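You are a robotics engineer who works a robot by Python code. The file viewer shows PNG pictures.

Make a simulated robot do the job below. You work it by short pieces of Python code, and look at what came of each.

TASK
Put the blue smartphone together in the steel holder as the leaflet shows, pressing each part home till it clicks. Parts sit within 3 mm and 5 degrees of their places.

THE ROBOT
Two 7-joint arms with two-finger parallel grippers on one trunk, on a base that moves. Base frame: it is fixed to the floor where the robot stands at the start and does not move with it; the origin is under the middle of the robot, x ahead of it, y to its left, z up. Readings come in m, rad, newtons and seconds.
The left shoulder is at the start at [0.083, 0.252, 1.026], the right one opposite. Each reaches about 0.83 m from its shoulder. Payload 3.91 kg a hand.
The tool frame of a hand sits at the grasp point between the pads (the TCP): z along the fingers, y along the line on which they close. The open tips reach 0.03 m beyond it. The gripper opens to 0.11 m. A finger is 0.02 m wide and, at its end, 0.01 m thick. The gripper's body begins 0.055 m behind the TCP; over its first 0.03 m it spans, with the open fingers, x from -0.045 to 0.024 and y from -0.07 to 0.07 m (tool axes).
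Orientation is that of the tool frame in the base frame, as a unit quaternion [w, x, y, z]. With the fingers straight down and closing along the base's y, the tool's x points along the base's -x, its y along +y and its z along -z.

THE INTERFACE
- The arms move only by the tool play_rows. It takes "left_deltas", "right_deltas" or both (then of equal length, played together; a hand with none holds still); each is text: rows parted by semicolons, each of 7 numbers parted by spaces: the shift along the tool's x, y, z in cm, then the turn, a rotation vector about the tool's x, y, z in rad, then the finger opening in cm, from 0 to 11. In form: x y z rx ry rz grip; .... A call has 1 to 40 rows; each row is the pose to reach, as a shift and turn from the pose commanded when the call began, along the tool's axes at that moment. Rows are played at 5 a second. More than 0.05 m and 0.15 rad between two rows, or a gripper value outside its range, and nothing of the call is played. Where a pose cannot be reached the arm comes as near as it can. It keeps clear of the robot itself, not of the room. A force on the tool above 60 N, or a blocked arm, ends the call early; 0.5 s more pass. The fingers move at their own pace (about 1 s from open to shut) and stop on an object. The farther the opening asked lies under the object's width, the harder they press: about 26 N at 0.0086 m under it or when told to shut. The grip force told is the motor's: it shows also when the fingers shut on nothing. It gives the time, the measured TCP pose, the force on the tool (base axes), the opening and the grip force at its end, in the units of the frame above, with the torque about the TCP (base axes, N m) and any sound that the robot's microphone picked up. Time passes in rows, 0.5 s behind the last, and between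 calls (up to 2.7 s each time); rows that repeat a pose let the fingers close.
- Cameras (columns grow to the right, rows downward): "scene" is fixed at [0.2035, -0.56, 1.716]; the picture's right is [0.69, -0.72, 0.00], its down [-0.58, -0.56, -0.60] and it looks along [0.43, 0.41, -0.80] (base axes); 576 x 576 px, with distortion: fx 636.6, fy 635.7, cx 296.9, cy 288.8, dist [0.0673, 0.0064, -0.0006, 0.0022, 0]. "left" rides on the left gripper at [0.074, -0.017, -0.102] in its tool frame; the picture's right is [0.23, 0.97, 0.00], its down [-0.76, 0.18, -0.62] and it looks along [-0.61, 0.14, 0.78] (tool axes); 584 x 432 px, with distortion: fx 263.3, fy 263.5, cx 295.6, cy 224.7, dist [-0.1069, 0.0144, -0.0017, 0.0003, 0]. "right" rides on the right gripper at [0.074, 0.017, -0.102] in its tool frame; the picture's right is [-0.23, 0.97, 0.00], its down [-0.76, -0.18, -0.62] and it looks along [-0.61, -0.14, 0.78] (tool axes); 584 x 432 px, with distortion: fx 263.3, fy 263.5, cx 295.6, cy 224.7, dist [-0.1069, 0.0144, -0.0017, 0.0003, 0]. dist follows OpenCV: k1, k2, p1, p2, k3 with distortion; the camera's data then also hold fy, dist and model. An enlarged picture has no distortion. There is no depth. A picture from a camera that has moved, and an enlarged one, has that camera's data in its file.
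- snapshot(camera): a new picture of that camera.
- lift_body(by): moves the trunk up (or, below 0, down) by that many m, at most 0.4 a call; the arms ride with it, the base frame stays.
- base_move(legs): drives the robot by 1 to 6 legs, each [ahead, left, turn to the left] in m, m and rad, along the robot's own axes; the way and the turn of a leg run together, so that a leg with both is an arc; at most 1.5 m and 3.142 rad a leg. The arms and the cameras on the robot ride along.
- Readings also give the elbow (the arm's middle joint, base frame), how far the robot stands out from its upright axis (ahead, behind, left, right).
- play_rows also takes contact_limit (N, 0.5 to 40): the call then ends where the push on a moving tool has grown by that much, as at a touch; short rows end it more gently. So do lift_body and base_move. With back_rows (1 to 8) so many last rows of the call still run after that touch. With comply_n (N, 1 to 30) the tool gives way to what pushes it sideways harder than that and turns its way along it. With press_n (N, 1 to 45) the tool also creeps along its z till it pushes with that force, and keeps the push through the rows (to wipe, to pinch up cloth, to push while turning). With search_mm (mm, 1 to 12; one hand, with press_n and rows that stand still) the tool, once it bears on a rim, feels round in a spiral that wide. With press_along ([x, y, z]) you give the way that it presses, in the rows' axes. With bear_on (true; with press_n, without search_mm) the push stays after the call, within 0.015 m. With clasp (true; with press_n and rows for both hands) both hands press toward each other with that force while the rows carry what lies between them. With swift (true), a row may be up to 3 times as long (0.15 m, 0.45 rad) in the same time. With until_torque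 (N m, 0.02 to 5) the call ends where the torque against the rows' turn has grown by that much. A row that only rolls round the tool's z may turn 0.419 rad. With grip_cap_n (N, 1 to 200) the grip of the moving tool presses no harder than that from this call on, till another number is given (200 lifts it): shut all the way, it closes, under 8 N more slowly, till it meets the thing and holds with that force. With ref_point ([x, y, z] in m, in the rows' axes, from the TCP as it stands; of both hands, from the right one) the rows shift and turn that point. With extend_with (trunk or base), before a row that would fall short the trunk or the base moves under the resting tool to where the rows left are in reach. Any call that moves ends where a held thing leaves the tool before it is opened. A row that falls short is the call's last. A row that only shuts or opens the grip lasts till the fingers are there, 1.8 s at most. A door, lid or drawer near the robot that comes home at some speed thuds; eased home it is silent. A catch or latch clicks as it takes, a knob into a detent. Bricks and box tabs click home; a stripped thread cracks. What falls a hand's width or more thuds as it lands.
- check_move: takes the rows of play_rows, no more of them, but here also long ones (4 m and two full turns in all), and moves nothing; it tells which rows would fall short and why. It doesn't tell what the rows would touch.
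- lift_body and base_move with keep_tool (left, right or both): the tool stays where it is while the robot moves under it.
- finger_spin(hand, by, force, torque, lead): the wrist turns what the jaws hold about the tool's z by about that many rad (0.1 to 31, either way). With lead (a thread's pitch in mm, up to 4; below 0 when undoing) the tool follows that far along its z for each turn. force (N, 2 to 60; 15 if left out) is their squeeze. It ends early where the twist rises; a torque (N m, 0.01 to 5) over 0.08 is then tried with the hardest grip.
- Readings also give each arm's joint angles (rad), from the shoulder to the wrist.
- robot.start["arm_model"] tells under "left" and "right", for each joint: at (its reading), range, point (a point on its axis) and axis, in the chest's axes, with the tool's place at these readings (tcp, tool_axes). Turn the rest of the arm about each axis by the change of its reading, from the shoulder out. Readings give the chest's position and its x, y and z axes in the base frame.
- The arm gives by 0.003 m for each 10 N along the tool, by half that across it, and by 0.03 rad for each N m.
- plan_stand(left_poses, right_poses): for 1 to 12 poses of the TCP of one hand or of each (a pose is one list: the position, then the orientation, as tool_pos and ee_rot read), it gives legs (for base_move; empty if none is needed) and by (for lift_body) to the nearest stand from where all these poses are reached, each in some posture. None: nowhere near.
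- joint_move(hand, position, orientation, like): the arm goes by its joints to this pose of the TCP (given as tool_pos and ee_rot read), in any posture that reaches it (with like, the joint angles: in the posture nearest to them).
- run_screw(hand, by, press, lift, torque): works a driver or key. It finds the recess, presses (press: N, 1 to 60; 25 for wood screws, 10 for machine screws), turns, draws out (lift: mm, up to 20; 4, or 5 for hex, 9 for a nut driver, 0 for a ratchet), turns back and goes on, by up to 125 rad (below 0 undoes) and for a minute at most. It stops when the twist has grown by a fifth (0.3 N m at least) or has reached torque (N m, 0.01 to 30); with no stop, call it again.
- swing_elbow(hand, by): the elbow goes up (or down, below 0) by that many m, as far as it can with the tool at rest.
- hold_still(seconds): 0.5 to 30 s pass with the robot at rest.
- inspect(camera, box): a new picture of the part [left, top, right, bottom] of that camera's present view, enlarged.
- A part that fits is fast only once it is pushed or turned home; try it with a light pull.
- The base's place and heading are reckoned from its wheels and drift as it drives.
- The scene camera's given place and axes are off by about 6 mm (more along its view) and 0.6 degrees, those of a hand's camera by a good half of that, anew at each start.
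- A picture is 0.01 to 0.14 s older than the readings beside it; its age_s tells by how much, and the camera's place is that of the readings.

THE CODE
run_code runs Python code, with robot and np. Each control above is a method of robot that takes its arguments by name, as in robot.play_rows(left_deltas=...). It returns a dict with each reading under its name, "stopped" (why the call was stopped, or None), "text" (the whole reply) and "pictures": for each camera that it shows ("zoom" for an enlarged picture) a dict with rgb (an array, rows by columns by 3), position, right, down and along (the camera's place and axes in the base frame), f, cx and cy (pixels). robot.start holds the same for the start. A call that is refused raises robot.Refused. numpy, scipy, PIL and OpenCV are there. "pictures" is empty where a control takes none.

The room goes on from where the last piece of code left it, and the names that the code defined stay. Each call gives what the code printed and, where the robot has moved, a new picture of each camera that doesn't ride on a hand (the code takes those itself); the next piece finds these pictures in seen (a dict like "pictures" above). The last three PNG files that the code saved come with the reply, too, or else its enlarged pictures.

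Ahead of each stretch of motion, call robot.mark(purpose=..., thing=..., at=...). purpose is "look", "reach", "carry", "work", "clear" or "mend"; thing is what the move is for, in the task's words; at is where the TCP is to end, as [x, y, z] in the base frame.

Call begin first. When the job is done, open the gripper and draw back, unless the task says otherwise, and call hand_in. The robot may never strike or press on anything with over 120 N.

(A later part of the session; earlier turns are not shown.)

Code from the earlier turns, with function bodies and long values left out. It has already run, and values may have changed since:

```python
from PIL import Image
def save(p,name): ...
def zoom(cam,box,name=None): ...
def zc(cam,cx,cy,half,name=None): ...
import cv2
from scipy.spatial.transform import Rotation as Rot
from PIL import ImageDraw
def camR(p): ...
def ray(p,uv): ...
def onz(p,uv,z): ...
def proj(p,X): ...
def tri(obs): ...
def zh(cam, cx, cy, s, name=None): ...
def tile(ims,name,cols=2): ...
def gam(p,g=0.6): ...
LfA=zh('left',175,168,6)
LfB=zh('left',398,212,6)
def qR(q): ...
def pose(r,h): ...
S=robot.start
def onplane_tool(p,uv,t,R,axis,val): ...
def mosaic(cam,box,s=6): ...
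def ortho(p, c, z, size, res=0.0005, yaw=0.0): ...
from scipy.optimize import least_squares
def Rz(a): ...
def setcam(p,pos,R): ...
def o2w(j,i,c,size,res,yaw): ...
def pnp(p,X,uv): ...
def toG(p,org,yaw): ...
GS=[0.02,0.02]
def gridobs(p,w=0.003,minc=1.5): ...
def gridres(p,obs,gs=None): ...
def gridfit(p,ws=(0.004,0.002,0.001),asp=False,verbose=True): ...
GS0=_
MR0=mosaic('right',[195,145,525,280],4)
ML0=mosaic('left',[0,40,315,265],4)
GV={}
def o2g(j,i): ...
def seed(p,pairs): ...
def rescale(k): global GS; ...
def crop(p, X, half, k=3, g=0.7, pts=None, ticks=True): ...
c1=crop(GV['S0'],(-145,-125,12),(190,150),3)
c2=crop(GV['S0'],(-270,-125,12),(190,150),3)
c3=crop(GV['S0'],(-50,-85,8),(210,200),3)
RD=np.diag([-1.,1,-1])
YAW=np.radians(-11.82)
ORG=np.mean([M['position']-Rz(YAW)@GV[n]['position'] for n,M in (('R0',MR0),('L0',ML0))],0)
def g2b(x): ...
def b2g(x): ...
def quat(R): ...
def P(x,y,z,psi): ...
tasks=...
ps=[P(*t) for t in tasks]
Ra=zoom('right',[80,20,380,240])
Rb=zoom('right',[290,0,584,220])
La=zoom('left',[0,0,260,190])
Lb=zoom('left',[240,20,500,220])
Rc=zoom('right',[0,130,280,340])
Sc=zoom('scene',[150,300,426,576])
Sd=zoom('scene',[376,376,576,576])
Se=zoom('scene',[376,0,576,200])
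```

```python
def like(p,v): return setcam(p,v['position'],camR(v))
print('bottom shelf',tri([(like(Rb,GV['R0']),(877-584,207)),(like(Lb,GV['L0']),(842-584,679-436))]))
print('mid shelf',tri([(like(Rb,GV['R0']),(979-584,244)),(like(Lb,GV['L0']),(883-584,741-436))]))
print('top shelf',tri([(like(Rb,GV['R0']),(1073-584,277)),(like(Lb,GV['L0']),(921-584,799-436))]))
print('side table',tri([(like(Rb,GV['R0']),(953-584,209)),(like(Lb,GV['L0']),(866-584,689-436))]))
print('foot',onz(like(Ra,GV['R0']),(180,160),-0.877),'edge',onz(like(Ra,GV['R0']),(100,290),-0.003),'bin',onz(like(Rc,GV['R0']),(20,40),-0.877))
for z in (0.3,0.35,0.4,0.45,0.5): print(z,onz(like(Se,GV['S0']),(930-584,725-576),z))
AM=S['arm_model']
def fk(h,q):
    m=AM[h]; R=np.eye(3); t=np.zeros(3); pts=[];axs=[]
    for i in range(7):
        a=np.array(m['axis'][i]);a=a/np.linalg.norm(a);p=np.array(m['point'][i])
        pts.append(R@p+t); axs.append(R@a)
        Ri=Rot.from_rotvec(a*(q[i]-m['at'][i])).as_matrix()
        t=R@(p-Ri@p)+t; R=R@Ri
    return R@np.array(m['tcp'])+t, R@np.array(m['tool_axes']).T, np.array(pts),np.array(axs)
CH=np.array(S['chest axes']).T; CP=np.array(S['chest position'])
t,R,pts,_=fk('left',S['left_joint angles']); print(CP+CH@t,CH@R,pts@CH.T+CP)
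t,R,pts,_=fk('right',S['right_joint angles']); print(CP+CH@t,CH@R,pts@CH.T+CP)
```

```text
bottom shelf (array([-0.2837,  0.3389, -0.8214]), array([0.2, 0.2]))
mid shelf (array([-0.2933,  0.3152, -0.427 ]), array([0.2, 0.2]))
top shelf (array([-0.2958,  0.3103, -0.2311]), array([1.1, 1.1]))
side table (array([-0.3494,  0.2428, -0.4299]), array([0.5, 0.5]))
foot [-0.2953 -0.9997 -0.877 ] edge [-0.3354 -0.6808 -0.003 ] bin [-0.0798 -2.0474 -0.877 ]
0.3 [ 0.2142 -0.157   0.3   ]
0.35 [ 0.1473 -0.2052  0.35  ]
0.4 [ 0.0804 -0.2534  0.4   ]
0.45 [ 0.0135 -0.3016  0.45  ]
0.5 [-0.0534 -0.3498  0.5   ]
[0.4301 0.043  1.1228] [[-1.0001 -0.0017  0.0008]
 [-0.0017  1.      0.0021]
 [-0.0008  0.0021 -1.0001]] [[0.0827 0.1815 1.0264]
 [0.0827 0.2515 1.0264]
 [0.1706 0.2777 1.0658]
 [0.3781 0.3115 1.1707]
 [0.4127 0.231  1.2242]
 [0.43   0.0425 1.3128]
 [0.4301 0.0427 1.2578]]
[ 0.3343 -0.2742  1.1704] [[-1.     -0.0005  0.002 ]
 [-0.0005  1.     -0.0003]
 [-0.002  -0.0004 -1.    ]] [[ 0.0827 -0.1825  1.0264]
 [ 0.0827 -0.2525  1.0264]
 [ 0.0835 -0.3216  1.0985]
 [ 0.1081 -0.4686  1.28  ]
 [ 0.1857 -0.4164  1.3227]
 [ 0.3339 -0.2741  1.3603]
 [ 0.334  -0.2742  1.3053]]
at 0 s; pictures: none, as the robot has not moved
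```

```python
RNG=np.array(AM['left']['range'])
def ik(h,tp,tR,q0,n=60):
    q=np.array(q0,float)
    for it in range(n):
        t,R,pts,axs=fk(h,q)
        e=np.r_[tp-t,0.3*Rot.from_matrix(tR@R.T).as_rotvec()]
        J=np.r_[np.cross(axs,t-pts).T,0.3*axs.T]
        Ji=J.T@np.linalg.inv(J@J.T+1e-4*np.eye(6))
        g=np.exp(-(q-RNG[:,0])*4)-np.exp(-(RNG[:,1]-q)*4)
        dq=Ji@e+(np.eye(7)-Ji@J)@g*(0.3 if it<n-5 else 0)
        dq*=min(1,0.2/(abs(dq).max()+1e-9)); q=np.clip(q+dq,RNG[:,0],RNG[:,1])
    return q,np.linalg.norm(e),pts
tasks=[(-205,-125,10,0),(-200,-252,60,0),(-115,-40,0,-111),(-130,-252,30,-90),(-27,-505,0,-147),(-27,-505,60,-147),(-48,-30,60,0),(-48,-205,60,-180),(-243,-365,10,0),(-243,-365,60,90),(-55,-120,5,30),(-55,-120,50,120),(-48,-415,10,-90),(-225,-15,0,-15),(-200,-470,60,0),(-270,-255,60,0)]
for cx,cy,th in [(-690,-500,-15),(-690,-470,-20),(-700,-490,-30)]:
    print(cx,cy,th); q=np.array(S['left_joint angles']); Rb_=Rz(np.radians(th)); o=np.array([cx,cy,-877.5])/1000
    for x,y,z,psi in tasks:
        tp=CH.T@(Rb_.T@(np.array([x,y,z+30])/1000-o)-CP); tR=CH.T@Rb_.T@Rz(np.radians(psi))@RD
        q0=q.copy(); q0[6]=np.clip(0.9+np.radians(psi),-3,3)
        q,e,pts=ik('left',tp,tR,q0)
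        print((x,y,z,psi),q.round(2),'err %.4f'%e,'margin %.2f'%np.minimum(q-RNG[:,0],RNG[:,1]-q).min(),'elbow',((o+Rb_@(CP+CH@pts[3]))*1000).round())
```

```text
-690 -500 -15
(-205, -125, 10, 0) [ 1.77  1.66 -0.94  2.06  1.71 -1.76  0.69] err 0.0000 margin 0.24 elbow [-456.   43.  167.]
(-200, -252, 60, 0) [ 2.46  1.31 -1.47  2.1   1.84 -1.86  1.1 ] err 0.0000 margin 0.15 elbow [-358.   -4.  185.]
(-115, -40, 0, -111) [ 2.13  1.5  -1.31  1.56  1.57 -1.79 -1.61] err 0.0000 margin 0.22 elbow [-409.   27.  154.]
(-130, -252, 30, -90) [ 2.43  1.2  -1.58  1.87  1.73 -1.76 -0.62] err 0.0000 margin 0.24 elbow [-330.  -26.  186.]
(-27, -505, 0, -147) [ 2.37  0.4  -1.72  1.15  1.77 -1.59 -1.56] err 0.0000 margin 0.42 elbow [-217. -262.  209.]
(-27, -505, 60, -147) [ 2.48  0.36 -1.73  1.08  1.85 -1.67 -1.6 ] err 0.0000 margin 0.34 elbow [-224. -271.  243.]
(-48, -30, 60, 0) [ 2.51  1.25 -1.62  1.14  1.55 -1.86  0.15] err 0.0000 margin 0.14 elbow [-343.  -16.  192.]
(-48, -205, 60, -180) [ 2.51  1.09 -1.66  1.45  1.7  -1.8  -2.51] err 0.0000 margin 0.21 elbow [-306.  -52.  207.]
(-243, -365, 10, 0) [ 2.41  1.05 -1.56  2.27  1.81 -1.66  1.5 ] err 0.0000 margin 0.24 elbow [-294.  -63.  195.]
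(-243, -365, 60, 90) [ 2.69  1.02 -1.72  2.22  1.97 -1.65  3.  ] err 0.0067 margin 0.00 elbow [-306.  -65.  244.]
(-55, -120, 5, 30) [ 2.36  1.26 -1.59  1.44  1.61 -1.74  0.97] err 0.0000 margin 0.27 elbow [-341.  -15.  173.]
(-55, -120, 50, 120) [ 2.48  1.22 -1.63  1.4   1.63 -1.82  2.53] err 0.0000 margin 0.18 elbow [-336.  -21.  191.]
(-48, -415, 10, -90) [ 2.41  0.67 -1.71  1.44  1.75 -1.61 -0.56] err 0.0000 margin 0.39 elbow [-235. -170.  212.]
(-225, -15, 0, -15) [ 1.52  1.94 -0.91  1.9   1.79 -1.54  0.04] err 0.0000 margin 0.47 elbow [-527.   47.  223.]
(-200, -470, 60, 0) [ 2.52  0.68 -1.59  1.92  1.89 -1.66  1.52] err 0.0000 margin 0.34 elbow [-244. -167.  242.]
(-270, -255, 60, 0) [ 2.39  1.4  -1.31  2.34  1.95 -1.88  1.27] err 0.0000 margin 0.12 elbow [-383.   12.  175.]
-690 -470 -20
(-205, -125, 10, 0) [ 1.51  1.84 -0.76  2.15  1.8  -1.62  0.73] err 0.0000 margin 0.37 elbow [-452.   59.  207.]
(-200, -252, 60, 0) [ 2.41  1.37 -1.39  2.17  1.86 -1.88  1.2 ] err 0.0000 margin 0.12 elbow [-331.    8.  177.]
(-115, -40, 0, -111) [ 1.8   1.64 -1.01  1.68  1.62 -1.75 -1.54] err 0.0000 margin 0.25 elbow [-405.   49.  163.]
(-130, -252, 30, -90) [ 2.39  1.29 -1.52  1.95  1.73 -1.79 -0.54] err 0.0000 margin 0.21 elbow [-308.  -11.  178.]
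(-27, -505, 0, -147) [ 2.38  0.47 -1.72  1.22  1.76 -1.59 -1.49] err 0.0000 margin 0.42 elbow [-198. -248.  209.]
(-27, -505, 60, -147) [ 2.49  0.44 -1.73  1.15  1.84 -1.67 -1.52] err 0.0000 margin 0.34 elbow [-205. -256.  242.]
(-48, -30, 60, 0) [ 2.44  1.39 -1.49  1.29  1.52 -1.92  0.25] err 0.0000 margin 0.08 elbow [-335.   11.  176.]
(-48, -205, 60, -180) [ 2.51  1.19 -1.62  1.55  1.69 -1.83 -2.42] err 0.0000 margin 0.18 elbow [-289.  -31.  197.]
(-243, -365, 10, 0) [ 2.41  1.08 -1.54  2.32  1.81 -1.67  1.6 ] err 0.0000 margin 0.20 elbow [-264.  -59.  192.]
(-243, -365, 60, 90) [ 2.76  1.05 -1.78  2.26  1.99 -1.63  3.  ] err 0.0327 margin 0.00 elbow [-280.  -60.  249.]
(-55, -120, 5, 30) [ 2.3   1.37 -1.5   1.56  1.59 -1.77  1.06] err 0.0000 margin 0.24 elbow [-329.    7.  163.]
(-55, -120, 50, 120) [ 2.44  1.34 -1.54  1.51  1.62 -1.87  2.62] err 0.0000 margin 0.14 elbow [-323.    2.  178.]
(-48, -415, 10, -90) [ 2.41  0.75 -1.7   1.5   1.75 -1.62 -0.48] err 0.0000 margin 0.38 elbow [-215. -156.  209.]
(-225, -15, 0, -15) [ 1.57  2.08 -1.01  2.    1.84 -1.47  0.07] err 0.0000 margin 0.48 elbow [-524.   59.  242.]
(-200, -470, 60, 0) [ 2.52  0.72 -1.59  1.95  1.89 -1.67  1.6 ] err 0.0000 margin 0.34 elbow [-220. -165.  240.]
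(-270, -255, 60, 0) [ 2.34  1.44 -1.22  2.4   1.98 -1.89  1.38] err 0.0000 margin 0.11 elbow [-351.   22.  171.]
-700 -490 -30
(-205, -125, 10, 0) [ 1.65  2.2  -1.05  2.14  1.86 -1.49  0.53] err 0.0000 margin 0.37 elbow [-484.    5.  248.]
(-200, -252, 60, 0) [ 1.22  2.06 -0.43  2.23  2.03 -1.52  0.92] err 0.0000 margin 0.28 elbow [-407.  -23.  283.]
(-115, -40, 0, -111) [ 1.37  2.06 -0.97  1.65  1.91 -1.42 -1.74] err 0.0000 margin 0.51 elbow [-420.   -9.  257.]
(-130, -252, 30, -90) [ 0.89  1.97 -0.26  2.02  1.94 -1.45 -0.73] err 0.0000 margin 0.49 elbow [-355.  -42.  275.]
(-27, -505, 0, -147) [-0.53  2.36  1.09  1.46  1.9  -1.46 -1.46] err 0.0000 margin 0.21 elbow [-190. -244.  246.]
(-27, -505, 60, -147) [-0.44  2.39  1.11  1.4   1.96 -1.57 -1.49] err 0.0000 margin 0.18 elbow [-198. -248.  270.]
(-48, -30, 60, 0) [-0.38  1.51  1.47  1.27  1.37 -2.01  0.11] err 0.0057 margin 0.00 elbow [-328.  -28.  151.]
(-48, -205, 60, -180) [ 0.2   1.69  0.68  1.62  1.7  -1.85 -2.49] err 0.0000 margin 0.16 elbow [-301.  -51.  193.]
(-243, -365, 10, 0) [ 0.45  1.88  0.34  2.44  1.91 -1.45  1.45] err 0.0000 margin 0.07 elbow [-308.  -64.  256.]
(-243, -365, 60, 90) [ 0.7   2.25  0.1   2.38  2.21 -1.24  2.79] err 0.0000 margin 0.14 elbow [-368.  -95.  363.]
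(-55, -120, 5, 30) [ 0.9   1.94 -0.47  1.58  1.93 -1.42  0.89] err 0.0000 margin 0.58 elbow [-350.  -38.  260.]
(-55, -120, 50, 120) [ 0.82  2.04 -0.39  1.53  2.03 -1.46  2.41] err 0.0000 margin 0.53 elbow [-355.  -50.  291.]
(-48, -415, 10, -90) [-0.26  2.15  0.82  1.68  1.93 -1.42 -0.53] err 0.0000 margin 0.41 elbow [-226. -166.  265.]
(-225, -15, 0, -15) [-0.88  0.91  1.76  1.93  1.61 -1.84 -0.04] err 0.0000 margin 0.17 elbow [-520.   20.  137.]
(-200, -470, 60, 0) [-0.15  2.17  1.03  2.12  2.02 -1.5   1.53] err 0.0000 margin 0.39 elbow [-239. -164.  290.]
(-270, -255, 60, 0) [-0.7   1.33  1.9   2.45  2.01 -1.99  1.25] err 0.0000 margin 0.02 elbow [-383.   -2.  144.]
at 0 s; pictures: none, as the robot has not moved
```

```python
robot.mark(purpose='reach',thing='phone frame (stand from which all parts are in reach)',at=[float(k) for k in g2b((-311,-596,246))])
r=robot.base_move(legs=[[0.107,-0.318,-0.551]]); print(r['text']); LAST=r
print(r['pictures'].keys())
p=robot.snapshot(camera='left')['pictures']['left']; save(p,'a.png')
t,R=pose(r,'left'); print(b2g(t),(p['position']-t)@R, R.T@camR(p))
```

```text
time_s: 3.5
left_tool_pos: [0.4028, -0.5137, 1.1228]
left_ee_rot: [0.001, 0.272, 0.962, 0.001]
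left_wrist_force: [-0.7, 0.3, -0.3]
left_wrist_torque: [-0.02, 0.02, -0.01]
left_finger_gap: 0.1101
left_gripper_force: 0.1
left_joint angles: [2.592, 0.265, -1.21, 1.566, 2.019, -2.011, 1.48]
left_elbow: [0.5013, -0.2592, 1.1697]
right_tool_pos: [0.1557, -0.7336, 1.1699]
right_ee_rot: [0.0, 0.274, 0.962, 0.0]
right_wrist_force: [1.0, 0.3, 0.5]
right_wrist_torque: [-0.01, -0.02, 0.01]
right_finger_gap: 0.11
right_gripper_force: 0.0
right_joint angles: [0.588, 2.377, 0.721, 1.915, 2.574, -1.751, 0.764]
right_elbow: [-0.1384, -0.7832, 1.2752]
trunk travel left (down, up): [-0.286, 0.228]
robot x, y, heading: [0.017, -0.3285, -0.558]
stands out: [0.48, 0.318, 0.384, 0.548]
chest position: [0.0698, -0.3592, 1.0362]
chest axes: [[0.7023, -0.4346, -0.5638], [0.526, 0.8505, -0.0004], [0.4797, -0.2963, 0.8259]]
dict_keys([])
[-313.5225 -589.6051  245.3474] [ 0.0744 -0.0159 -0.1019] [[ 0.2277 -0.762  -0.6063]
 [ 0.9737  0.1799  0.1397]
 [ 0.0026 -0.6221  0.7829]]
at 3 s; pictures: scene, a.png
```

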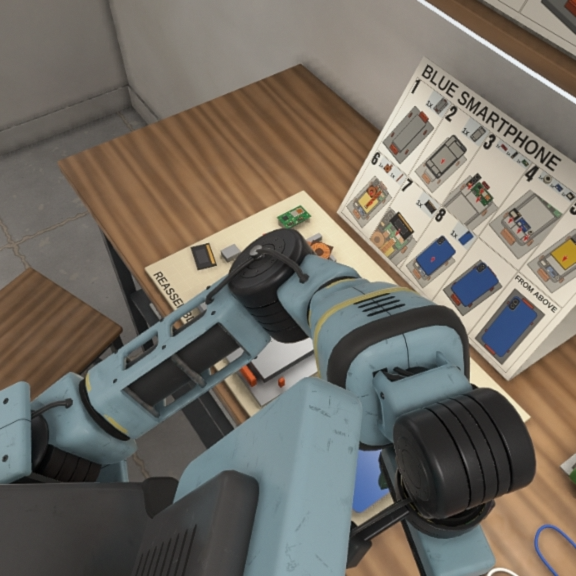

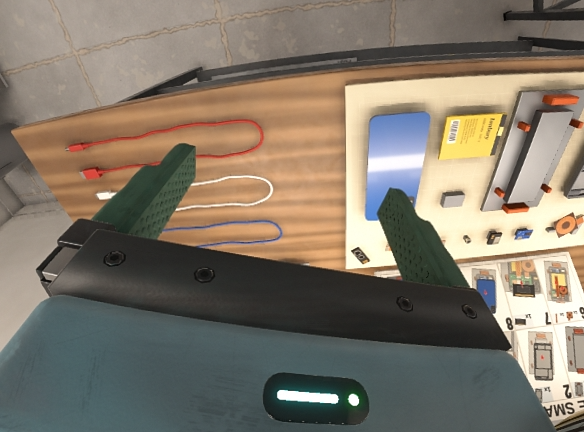

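```python
ML1=mosaic('left',[340,75,584,290],4)
g=toG(ML1,ORG,YAW)
Image.fromarray(ortho(g,(-0.15,-0.26),0,(0.6,0.34))).save('a.png')
Image.fromarray(ortho(GV['S0'],(-0.15,-0.26),0,(0.6,0.34))).save('b.png')
RD1=r
```

```text
at 3 s; pictures: a.png, b.png
```

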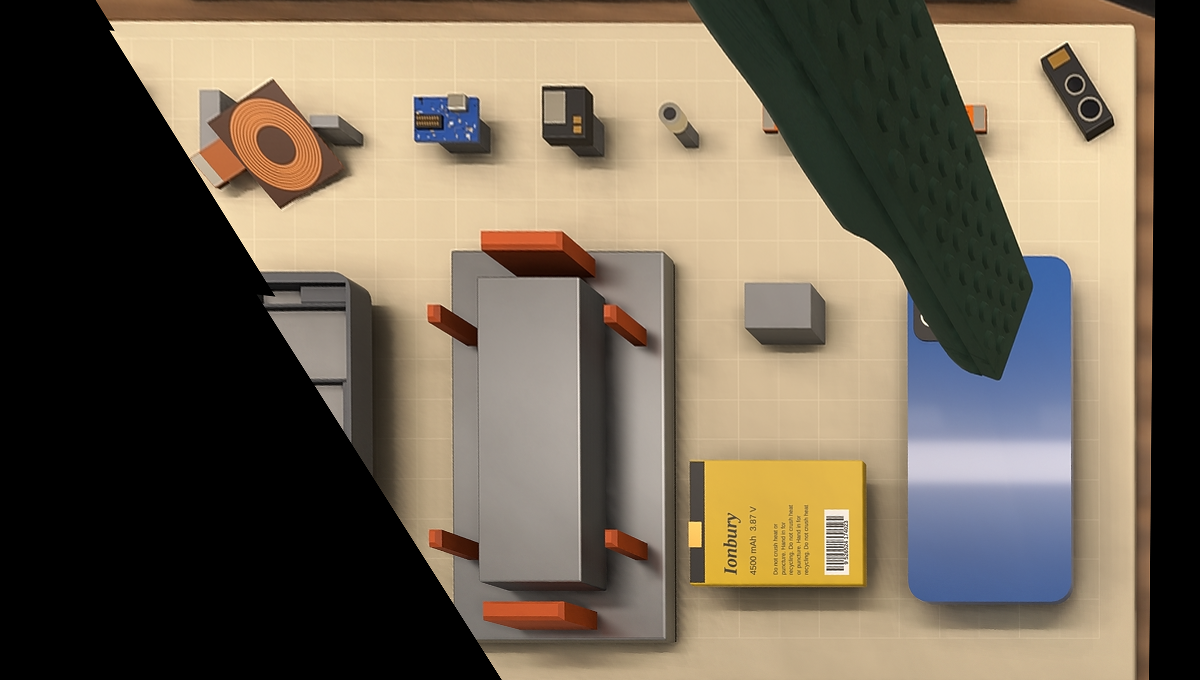

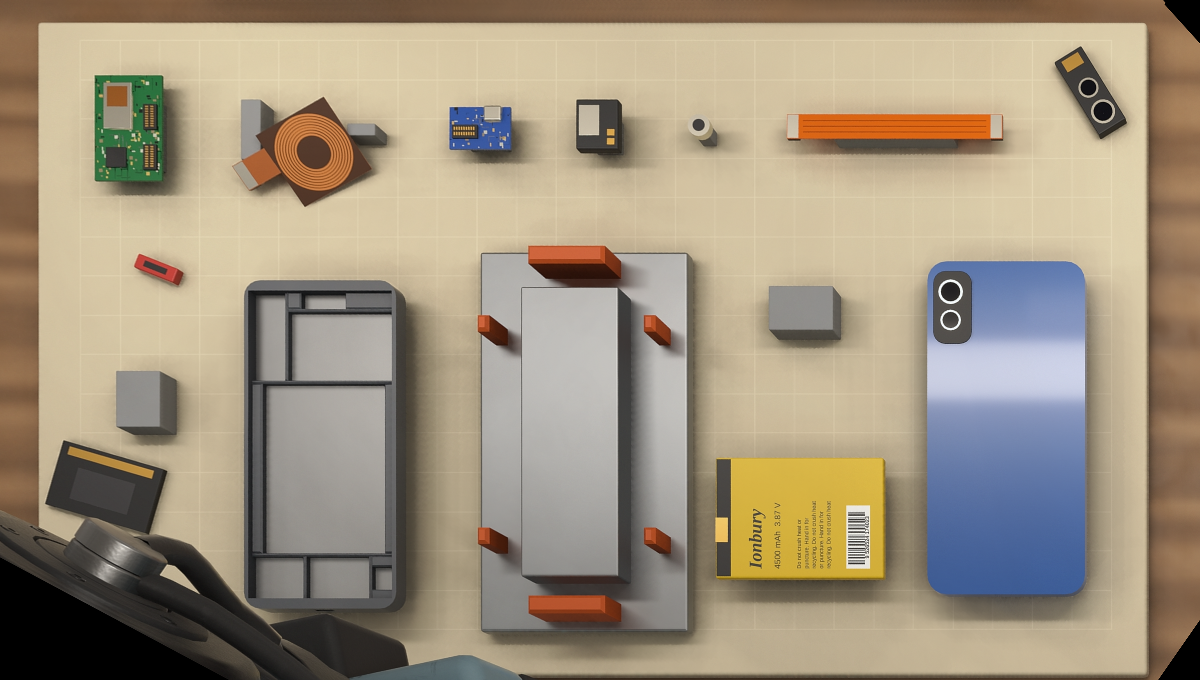

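```python
g1=setcam(g,g['position']+[0,-0.006,0],camR(g))
GV['L1']=gridfit(g1,(0.005,0.003,0.002,0.001))
Rg=camR(ML1)@camR(GV['L1']).T; print(np.degrees(Rot.from_matrix(Rg).as_euler('xyz')),GV['L1']['position'],ML1['position'])
def t2(a,b): 
    X,res=tri([(GV['L1'],proj(g,o2g(*a))),(GV['S0'],proj(GV['S0'],o2g(*b)))]); return (X*1000).round(1),res[0]
for n,a,b in [('plate',(453,251),(481,253)),('plate',(667,638),(688,630)),('pad',(478,278),(522,288)),('pad',(580,278),(618,288)),('pad',(481,582),(522,576)),('pad',(582,582),(618,576)),('end',(481,232),(528,246)),('bat',(690,462),(717,459)),('bat',(863,584),(883,578)),('rest',(745,283),(769,286)),('blue',(414,95),(450,107)),('spk',(542,86),(576,100)),('mot',(670,114),(699,125)),('cam',(1059,59),(1073,62)),('flex',(986,106),(1002,114)),('coil',(273,79),(324,97)),('coil',(281,209),(304,206)),('coil',(345,172),(371,169)),('coil',(209,117),(256,134)),('frame',(301,286),(346,293)),('cover',(1071,430),(1085,430))]:
    print(n,*t2(a,b))
```

```text
452 med 0.093 inl 0.93 [ 6.778   1.4842 -1.6394 -3.1735  5.1693 -0.1077] sd [0.0632 0.0633 0.0742 0.1276 0.1469 0.0992]
537 med 0.095 inl 0.88 [ 0.0734 -0.0393 -0.0213  0.1092  0.099   0.0576] sd [0.065  0.0506 0.0743 0.1057 0.1527 0.0853]
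555 med 0.097 inl 0.92 [ 0.0209 -0.0756 -0.0683  0.1199 -0.063   0.1162] sd [0.0747 0.0545 0.0814 0.1172 0.1697 0.096 ]
563 med 0.095 inl 0.93 [ 0.0088 -0.0115  0.058  -0.0392  0.0761  0.0163] sd [0.0934 0.0691 0.1018 0.1573 0.2074 0.1259]
[  0.171   -0.3026 -11.8252] [-0.3823 -0.5842  0.3455] [ 0.3308 -0.4884  1.2246]
plate [-109.4 -204.3    6.5] 0.2
plate [-296.4 -306.7    6.2] 0.1
pad [-133.7 -232.6   21.5] 0.0
pad [-133.3 -279.2   21. ] 0.1
pad [-273.8 -232.1   20.5] 0.1
pad [-273.7 -278.8   20.3] 0.1
end [-114.5 -236.8   24. ] 0.1
bat [-214.5 -324.3   13.9] 0.2
bat [-272.5 -405.8   13.3] 0.2
rest [-128.3 -349.1   11.7] 0.0
blue [ -39.9 -192.1   11.9] 0.3
spk [ -38.  -255.4   14.4] 0.2
mot [ -50.1 -315.4   13.7] 0.1
cam [ -13.7 -497.4    4.6] 0.1
flex [ -43.  -463.9   10.9] 0.1
coil [ -38.7 -133.8   18. ] 0.0
coil [ -82.6 -111.3   -0.9] 0.1
coil [ -65.8 -145.9    1.2] 0.7
coil [-54.  -98.6  14.6] 1.0
frame [-133.4 -143.2   15.8] 0.1
cover [-201.6 -506.2   18.2] 0.0
at 3 s; pictures: none, as the robot has not moved
```

```python
from scipy.spatial.transform import Slerp
from scipy.interpolate import PchipInterpolator
# hand-eye, first guess (tip frame = TCP + 30 mm)
Rs=[]
for nm,rd in (('L0',S),('L1',RD1)):
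    t,R=pose(rd,'left'); Rs.append(R.T@Rz(YAW)@camR(GV[nm]))
HR=Rot.from_matrix(Rs).mean().as_matrix()
def camframe(p): return setcam(p,np.zeros(3),np.eye(3))
FO=[(LfA,(422,539-436),+1,-1,0.1101),(LfA,(423,713-436),-1,-1,0.1101),(LfB,(818-584,514-436),+1,1,0.1101),(LfB,(742-584,664-436),-1,1,0.1101)]
def fres(x):
    R=Rz(x[3])@HR
    return np.concatenate([proj(setcam(p,x[:3],R),[sx*x[4],sy*(gap/2+0.0005),0])-uv for p,uv,sx,sy,gap in FO])
s=least_squares(fres,[0.074,-0.017,-0.132,0,0.01]); print(s.x,s.fun)
HT=s.x[:3]
def tip_from_cam(v):
    R=camR(v)@HR.T; return (v['position']-R@HT)*1000,R
def ori(psi,tx=0,ty=0): return Rot.from_rotvec(np.radians([tx,ty,0])).as_matrix()@Rz(np.radians(psi))@RD
def show(T):
    t,R=T; z=R[:,2]; tilt=np.cross([0,0,-1],z); tilt=tilt*(np.arcsin(np.linalg.norm(tilt))/max(np.linalg.norm(tilt),1e-12)); M=Rot.from_rotvec(-tilt).as_matrix()@R@RD
    return 'tip %s psi %.2f tilt(x,y) %s'%(np.round(t,2),np.degrees(np.arctan2(M[1,0],M[0,0])),np.degrees(tilt[:2]).round(2))
CUR=tip_from_cam(GV['L1']); GRIP=110.; PSI=-19.8; print(show(CUR))
t,R=pose(RD1,'left'); ORG=t+R@[0,0,0.03]-Rz(YAW)@CUR[0]/1000; print(ORG)
def tip_read(r):
    t,R=pose(r,'left'); return b2g(t+R@[0,0,0.03]),Rz(YAW).T@R
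def rows_of(poses):
    t0,R0=CUR; c0=t0-30*R0[:,2]; out=[]
    for t,R,gp in poses:
        d=R0.T@(t-30*R[:,2]-c0)/10; rv=Rot.from_matrix(R0.T@R).as_rotvec()
        out.append('%.4f %.4f %.4f %.5f %.5f %.5f %.3f'%(*d,*rv,gp/10))
    return '; '.join(out)
def state():
    t,R=CUR; z=R[:,2]; tilt=np.cross([0,0,-1],z); tilt=tilt*(np.arcsin(np.linalg.norm(tilt))/max(np.linalg.norm(tilt),1e-12)); M=Rot.from_rotvec(-tilt).as_matrix()@R@RD
    psi=np.degrees(np.arctan2(M[1,0],M[0,0])); psi+=360*np.round((PSI-psi)/360)
    return np.r_[t,psi,np.degrees(tilt[:2]),GRIP]
def path(wps,v=40,w=7.8,blend=18,acc=12,vend=0):
    # wps: (x,y,z,psi,grip[,tx,ty]); rounded corners, eased ends; v mm a row, w deg a row
    W=[state()]+[np.array([p[0],p[1],p[2],p[3],*(p[5:7] if len(p)>5 else (0,0)),p[4]],float) for p in wps]
    W=np.array(W)
    def dist(D): 
        ang=np.linalg.norm(D[...,3:6],axis=-1)
        return np.maximum(np.linalg.norm(D[...,:3],axis=-1)+0.55*np.linalg.norm(D[...,4:6],axis=-1),ang*v/w)+1e-6
    pts=[W[0]]
    for i in range(1,len(W)-1):
        a,b=dist(W[i]-W[i-1]),dist(W[i+1]-W[i])
        A=W[i]+(W[i-1]-W[i])*min(blend/a,0.5); B=W[i]+(W[i+1]-W[i])*min(blend/b,0.5)
        pts+=[(1-u)**2*A+2*u*(1-u)*W[i]+u*u*B for u in np.linspace(0,1,12)]
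    pts=np.array(pts+[W[-1]]); s=np.r_[0,np.cumsum(dist(np.diff(pts,axis=0)))]; L=s[-1]
    ss=np.linspace(0,L,2001); sm=(ss[1:]+ss[:-1])/2
    vv=np.minimum(v,np.minimum(np.sqrt(2*acc*sm),np.sqrt(2*acc*(L-sm)+vend**2))); tt=np.r_[0,np.cumsum(np.diff(ss)/vv)]
    n=max(1,int(np.ceil(tt[-1]))); si=np.interp(np.arange(1,n+1)*tt[-1]/n,tt,ss)
    return np.stack([np.interp(si,s,pts[:,k]) for k in range(7)],1)
LOG=[]
def play(Q,check=False,**kw):
    global CUR,GRIP,PSI,LAST
    Q=np.atleast_2d(Q); poses=[(q[:3],ori(*q[3:6]),q[6]) for q in Q]; txt=rows_of(poses)
    if check:
        print(len(Q),'rows;',robot.check_move(left_deltas=txt)['text']); return
    r=robot.play_rows(left_deltas=txt,**kw); LAST=r
    if r['stopped']: CUR=tip_read(r); k=np.argmin(np.linalg.norm(Q[:,:3]-CUR[0],axis=1)); PSI=Q[k,3]; GRIP=Q[k,6]
    else: CUR=poses[-1][:2]; PSI=Q[-1,3]; GRIP=Q[-1,6]
    LOG.append(dict(cmd=CUR,r={k:v for k,v in r.items() if k!='pictures'}))
    known=set(S.keys())
    print('t',r['time_s'],'rows',len(Q),'stopped:',r['stopped'],'| F',r['left_wrist_force'],'T',r['left_wrist_torque'],'gap',r['left_finger_gap'],'gripF',r['left_gripper_force'])
    print(' cmd ',show(poses[-1][:2]));print(' read',show(tip_read(r)),'q',r['left_joint angles'],'trunk',r.get('trunk travel left (down, up)'))
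    for l in r['text'].split('\n'):
        if l.split(':')[0] not in known: print('  >>',l)
    return r
def mark(purpose,thing,tip): robot.mark(purpose=purpose,thing=thing,at=[round(float(k),4) for k in g2b(np.array(tip[:3],float)+[0,0,30])])
Q=path([(-215,-200,95,0,92),(-208,-133,48,0,92)],blend=60); print(Q.round(1)); play(Q,check=True)
```

```text
[ 0.0721 -0.0149 -0.133  -0.0001  0.0095] [-0.1627 -0.4351  0.1505  0.6385  0.7911  0.9358 -0.8236 -1.1836]
tip [-309.23 -594.41  212.57] psi -19.73 tilt(x,y) [ 0.05 -0.07]
[0.8273 0.0048 0.8802]
[[-307.8 -588.2  210.7  -19.4    0.1   -0.1  109.7]
 [-303.7 -571.2  205.6  -18.6    0.    -0.1  108.9]
 [-297.  -543.2  197.3  -17.2    0.    -0.1  107.7]
 [-288.3 -506.8  186.5  -15.3    0.    -0.1  106. ]
 [-279.5 -470.   175.5  -13.5    0.    -0.1  104.3]
 [-270.7 -433.1  164.5  -11.7    0.    -0.   102.6]
 [-261.9 -396.2  153.5   -9.8    0.    -0.   101. ]
 [-253.1 -359.3  142.5   -8.     0.    -0.    99.3]
 [-244.2 -322.4  131.5   -6.1    0.    -0.    97.6]
 [-235.4 -285.5  120.5   -4.3    0.    -0.    95.9]
 [-226.7 -248.7  109.4   -2.4    0.    -0.    94.2]
 [-218.8 -212.3   96.2   -0.9    0.    -0.    92.8]
 [-212.9 -178.    78.9   -0.1    0.    -0.    92.1]
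 [-210.1 -153.3   62.2    0.     0.     0.    92. ]
 [-208.6 -138.4   51.8    0.     0.     0.    92. ]
 [-208.  -133.    48.     0.     0.     0.    92. ]]
16 rows; every row is in reach
at 3 s; pictures: scene
```

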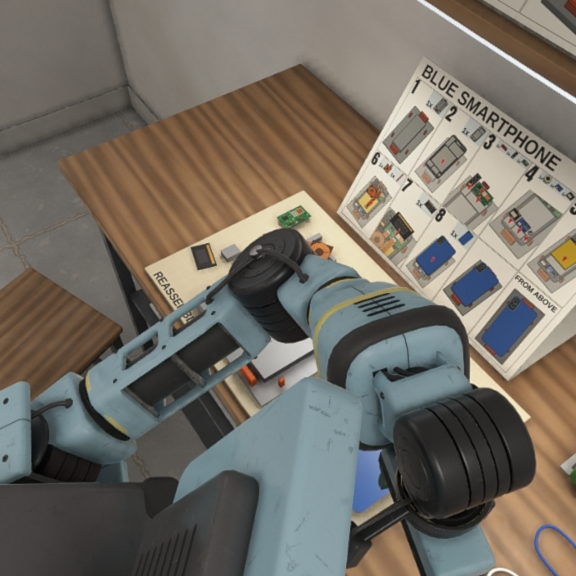

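```python
mark('reach','phone frame',(-208,-133,10))
r=play(Q); print(r['pictures'].keys(),r['robot x, y, heading'],r['chest position'])
def cam_from_tip(p,T): return setcam(p,T[0]/1000+T[1]@HT,T[1]@HR)
def look(name,box=(60,20,560,285),s=3,ws=(0.004,0.002,0.001),verbose=False):
    M=mosaic('left',box,s); v=cam_from_tip(M,CUR); v['raw']={k:M[k] for k in ['position','right','down','along']}; v['rd']={k:x for k,x in LAST.items() if k!='pictures'}; v['cmd']=CUR
    GV[name]=v; GV[name]=v=gridfit(v,ws,verbose=verbose)
    e=gridres(v,v['gobs']); print(name,'n',len(e),'med %.3f'%np.median(abs(e)),'seen',show(tip_from_cam(v)))
    return v
v=look('L2',verbose=True); save(v,'a.png')
```

```text
t 7.1 rows 16 stopped: None | F [0.3, -0.1, 0.3] T [-0.01, 0.01, 0.01] gap 0.0928 gripF 0.0
 cmd  tip [-208. -133.   48.] psi 0.00 tilt(x,y) [0. 0.]
 read tip [-209.22 -133.03   47.07] psi -0.24 tilt(x,y) [-0.14  0.22] q [2.36, 1.63, -1.372, 1.965, 1.721, -1.932, 0.707] trunk [-0.286, 0.228]
  >> left joints allow a turn about the tool's z of: [3.665, -2.269]
dict_keys([]) [0.017, -0.3288, -0.558] [0.0702, -0.359, 1.0374]
147 med 0.079 inl 0.85 [-1.7163 -3.0576  0.5634 -2.4781  1.9966 -2.0429] sd [0.09   0.0832 0.0704 0.309  0.4597 0.2342]
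231 med 0.089 inl 0.81 [ 0.1146 -0.0893  0.3955 -0.3373  1.3115 -0.1716] sd [0.0945 0.0717 0.0621 0.2853 0.4829 0.1748]
249 med 0.080 inl 0.78 [-0.1799 -0.1849 -0.0453  0.8317 -0.9354  0.1308] sd [0.0805 0.0744 0.0631 0.2617 0.3998 0.1937]
L2 n 249 med 0.080 seen tip [-210.07 -136.75   48.71] psi -0.12 tilt(x,y) [-0.11  0.14]
at 7 s; pictures: scene, a.png
```

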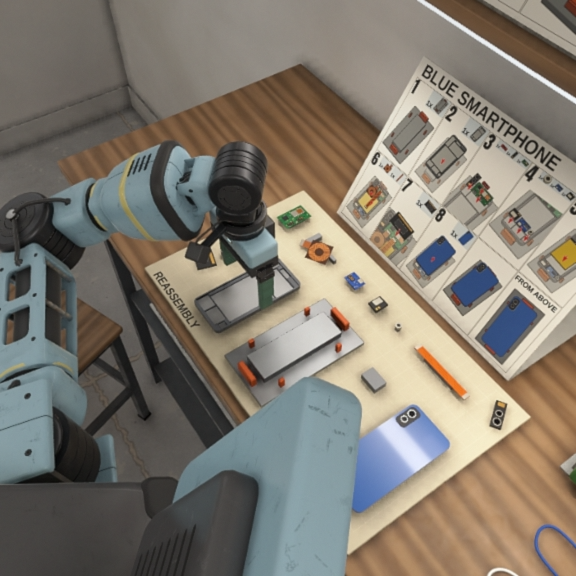

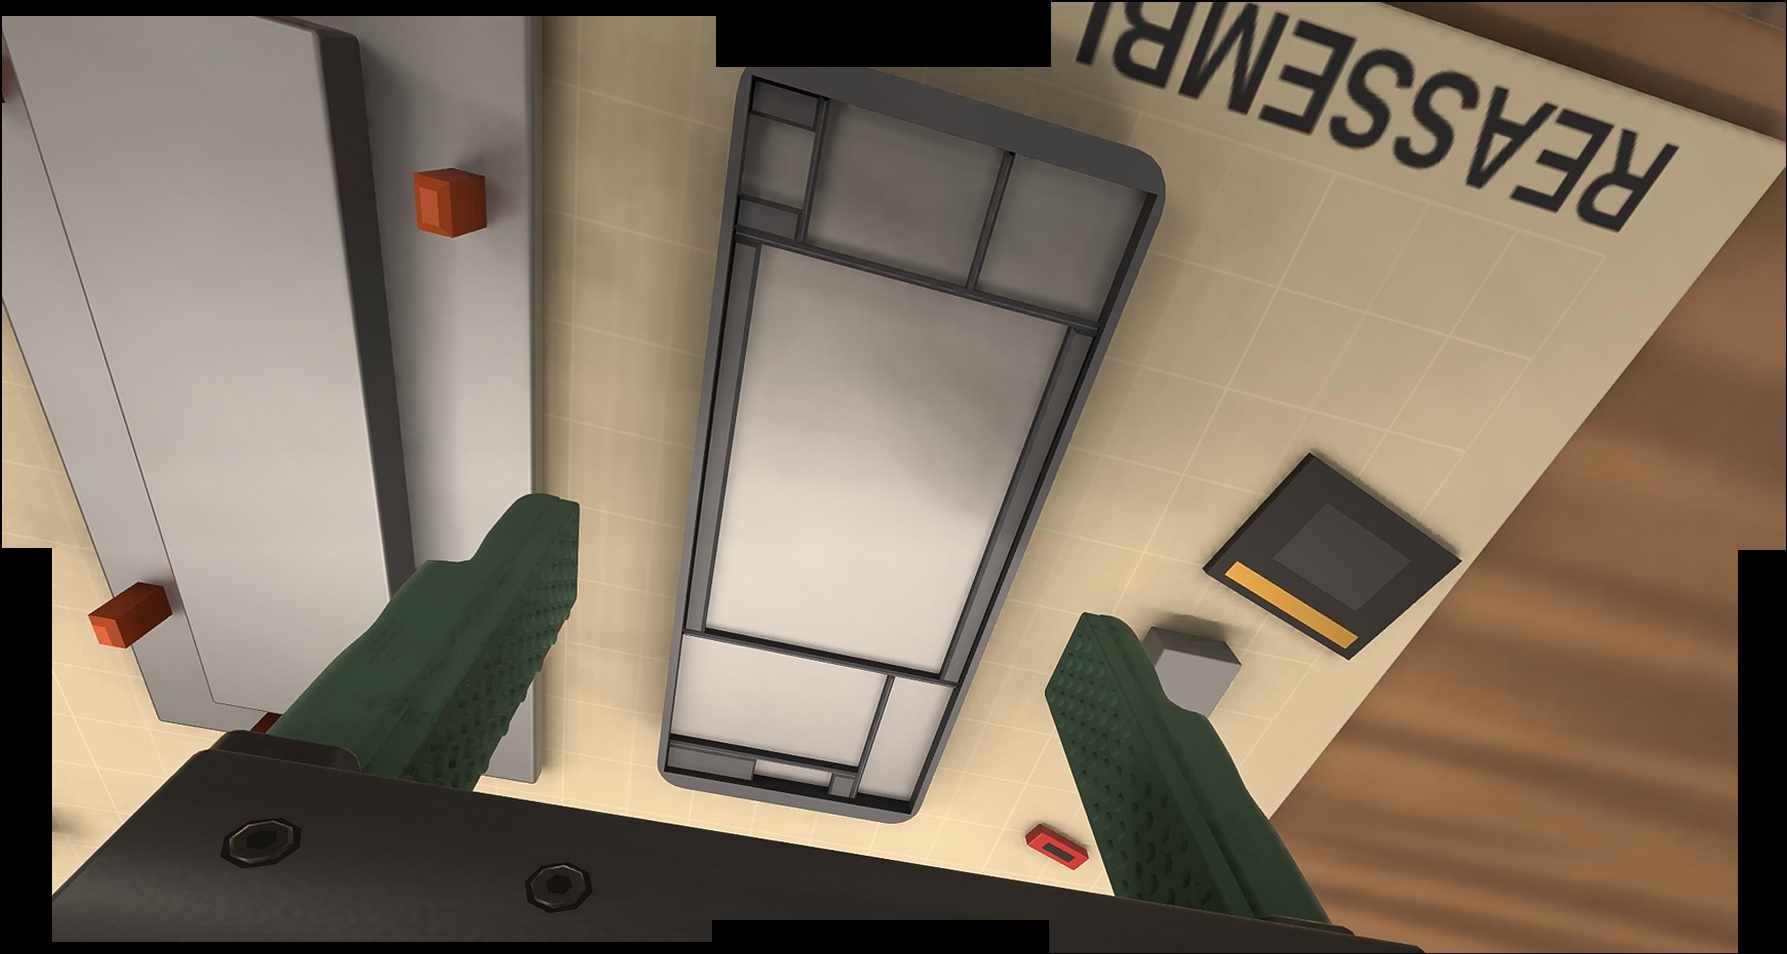

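```python
rescale(0.02/GS[1])
LO=np.zeros((2,27))
def gridres(p,obs,gs=None,lo=None):
    gs=np.array(GS if gs is None else gs); lo=LO if lo is None else lo; X=onz(p,obs[:,2:4],0); ax=obs[:,0].astype(int)
    return (X[np.arange(len(X)),ax]+obs[:,1]*gs[ax])*1000-lo[ax,obs[:,1].astype(int)]
def joint(names):
    global LO
    base=[{k:GV[n][k] for k in ('position','right','down','along','f','cx','cy')} for n in names]
    mk=lambda b,x:setcam(b,b['position']+x[:3]/1000,Rot.from_rotvec(x[3:6]/1000).as_matrix()@camR(b))
    def f(x):
        lo=x[:54].reshape(2,27)
        return np.concatenate([gridres(mk(b,x[54+6*i:60+6*i]),GV[n]['gobs'],lo=lo) for i,(n,b) in enumerate(zip(names,base))]+[lo.ravel()*0.1,[lo[0].sum(),lo[1].sum(),lo[1]@(np.arange(27)-13)]])
    x=np.r_[LO.ravel(),np.zeros(6*len(names))]
    for fs in (0.15,0.05): s=least_squares(f,x,loss='cauchy',f_scale=fs); x=s.x
    LO=x[:54].reshape(2,27)
    for i,n in enumerate(names):
        c=mk(base[i],x[54+6*i:60+6*i]); GV[n]=like(GV[n],c); print(n,x[54+6*i:60+6*i].round(2),np.median(abs(gridres(GV[n],GV[n]['gobs']))))
    print(LO.round(2))
joint(list(GV))
for n,rd in (('L1',RD1),('L2',GV['L2']['rd'])): print(show(tip_from_cam(GV[n])),'|',show(tip_read(rd)))
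Z2=like(mosaic('left',(190,10,480,275),6),GV['L2'])
def oview(v,c,z,size,res=0.1,g=0.7,step=10,polys=None):
    # c,z,size,res in mm. up=+x, left=+y
    im=Image.fromarray(gam(ortho(v,np.array(c[:2])/1000,z/1000,np.array(size)/1000,res/1000),g)); d=ImageDraw.Draw(im); W,H=im.size
    px=lambda x,y:(W/2-(y-c[1])/res,H/2-(x-c[0])/res)
    for x in np.arange(np.ceil((c[0]-size[1]/2)/step)*step,c[0]+size[1]/2,step):
        i=px(x,0)[1]; d.line([(0,i),(8,i)],fill=(255,0,255)); d.text((10,i-5),'%d'%x,fill=(255,0,255))
    for y in np.arange(np.ceil((c[1]-size[0]/2)/step)*step,c[1]+size[0]/2,step):
        j=px(0,y)[0]; d.line([(j,0),(j,8)],fill=(255,0,255)); d.text((j-10,10),'%d'%y,fill=(255,0,255))
    a=np.array(im)
    for k,pl in enumerate(polys or []):
        pl=np.array(pl,float); X=onz(v,proj(v,pl/1000),z/1000)*1000
        cv2.polylines(a,[np.round(np.array([px(x,y) for x,y,_ in X])*16).astype(np.int32)],True,[(0,255,255),(255,0,255),(0,255,0),(255,255,0)][k%4],1,cv2.LINE_AA,4)
    return dict(rgb=a,v=v,c=c,z=z,res=res,W=W,H=H)
def opx(o,ji): 
    j,i=ji; return proj(o['v'],np.array([o['c'][0]+(o['H']/2-i)*o['res'],o['c'][1]+(o['W']/2-j)*o['res'],o['z']])/1000)
def otri(*a):
    X,res=tri([(o['v'],opx(o,(ji[0]%o['W'],ji[1]%o['H']))) for o,ji in zip(a[::2],a[1::2])]); return (X*1000).round(2),res
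o1=oview(Z2,(-210,-133),17.8,(85,170),0.125); o2=oview(GV['S0'],(-210,-133),17.8,(85,170),0.125)
tile([o1,o2],'a.png')
```

```text
R0 [ 0.1   0.02 -0.01  0.02  0.1   0.02] 0.03071873123047244
L0 [ 0.05  0.02 -0.08 -0.09 -0.03 -0.09] 0.02075524832007769
S0 [ 0.33 -0.04  0.05  0.09  0.35  0.02] 0.016265672500152678
L1 [0.17 0.01 0.03 0.11 0.35 0.02] 0.017850462025986058
L2 [-0.    0.07 -0.12 -0.19 -0.18 -0.09] 0.01882028542688685
[[ 0.03 -0.16  0.07 -0.12  0.1  -0.09  0.14 -0.05  0.18 -0.05  0.2  -0.   -0.2   0.03 -0.17  0.08  0.    0.    0.    0.    0.    0.    0.    0.    0.    0.
   0.  ]
 [ 0.13 -0.1   0.09 -0.03 -0.1   0.05 -0.14  0.12 -0.1   0.11 -0.01 -0.04  0.08 -0.11  0.14 -0.1   0.09 -0.03 -0.09  0.06 -0.15  0.14 -0.1   0.11 -0.02 -0.07
   0.08]]
tip [-312.39 -599.39  215.53] psi -19.73 tilt(x,y) [ 0.06 -0.05] | tip [-309.23 -594.41  212.57] psi -19.76 tilt(x,y) [ 0.11 -0.12]
tip [-212.46 -138.01   50.16] psi -0.12 tilt(x,y) [-0.12  0.13] | tip [-209.22 -133.03   47.07] psi -0.24 tilt(x,y) [-0.14  0.22]
at 7 s; pictures: a.png
```

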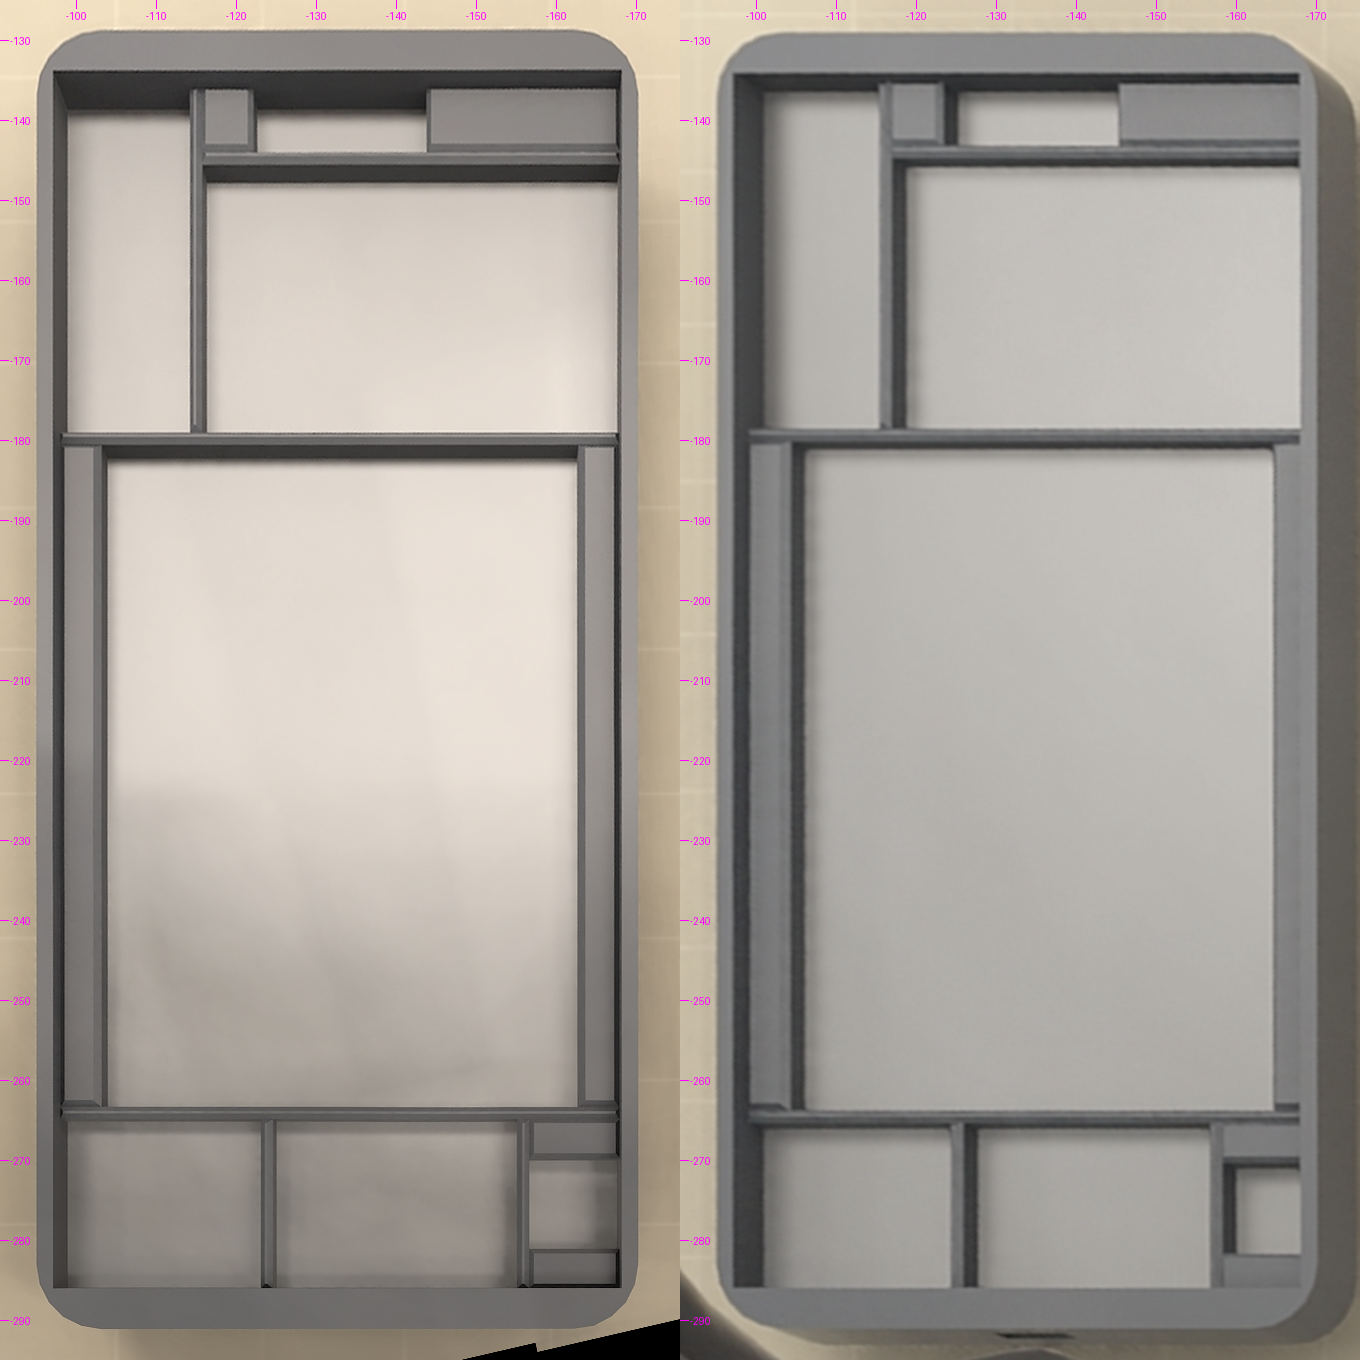

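```python
for n,a,b in [('in TL',(53,70),(734,73)),('in TR',(622,70),(1300,73)),('in BL',(53,1287),(733,1287)),('in BR',(622,1287),(1299,1287)),
 ('floor TL',(68,114),(764,92)),('floor main TL',(207,183),(907,167)),('floor bat TL',(108,460),(805,449)),('floor blue TL',(276,1121),(978,1128)),('floor spk TL',(68,1121),(764,1128)),('floor mot TL',(529,1160),(1236,1168)),('block top ear R',(431,89),(1122,83))]:
    print(n,*otri(o1,a,o2,b))
S2=like(mosaic('scene',(215,250,330,350)),GV['S0'])
o3=oview(GV['L2'],(-259,-217),24,(24,24),0.05,step=5); o4=oview(GV['S0'],(-259,-217),24,(24,24),0.05,step=5); o5=oview(GV['L1'],(-259,-217),24,(24,24),0.05,step=5)
o6=oview(GV['L2'],(-152,-300),24,(24,24),0.05,step=5); o7=oview(GV['S0'],(-152,-300),24,(24,24),0.05,step=5); o8=oview(GV['L1'],(-152,-300),24,(24,24),0.05,step=5)
tile([o3,o4,o5,o6,o7,o8],'a.png',3)
T=tip_from_cam(GV['L2'])
fa=like(zh('left',195,170,6),GV['L2']); fb=like(zh('left',378,208,6),GV['L2'])
ca=crop(fa,T[0]+[0,-46,0],130,2.2,0.55); cb=crop(fb,T[0]+[0,46,0],130,2.2,0.55); cc=crop(S2,T[0]+[0,-46,5],57.2,5,0.55); cd=crop(S2,T[0]+[0,46,5],57.2,5,0.55)
tile([ca,cb,cc,cd],'b.png')
```

```text
in TL [-134.16  -97.33   18.11] [0.1 0.1]
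in TR [-134.27 -168.23   18.27] [0.1 0.1]
in BL [-285.88  -97.13   17.8 ] [0. 0.]
in BR [-285.93 -168.18   18.26] [0.1 0.1]
floor TL [-133.98  -97.01   11.93] [0.1 0.1]
floor main TL [-143.54 -115.24   12.49] [0. 0.]
floor bat TL [-179.03 -102.34   12.27] [0.1 0.1]
floor blue TL [-264.46 -124.11   12.35] [0. 0.]
floor spk TL [-264.5   -97.3    12.53] [0. 0.]
floor mot TL [-269.55 -156.76   12.63] [0. 0.]
block top ear R [-134.36 -144.32   15.71] [0.1 0.1]
at 7 s; pictures: a.png, b.png
```

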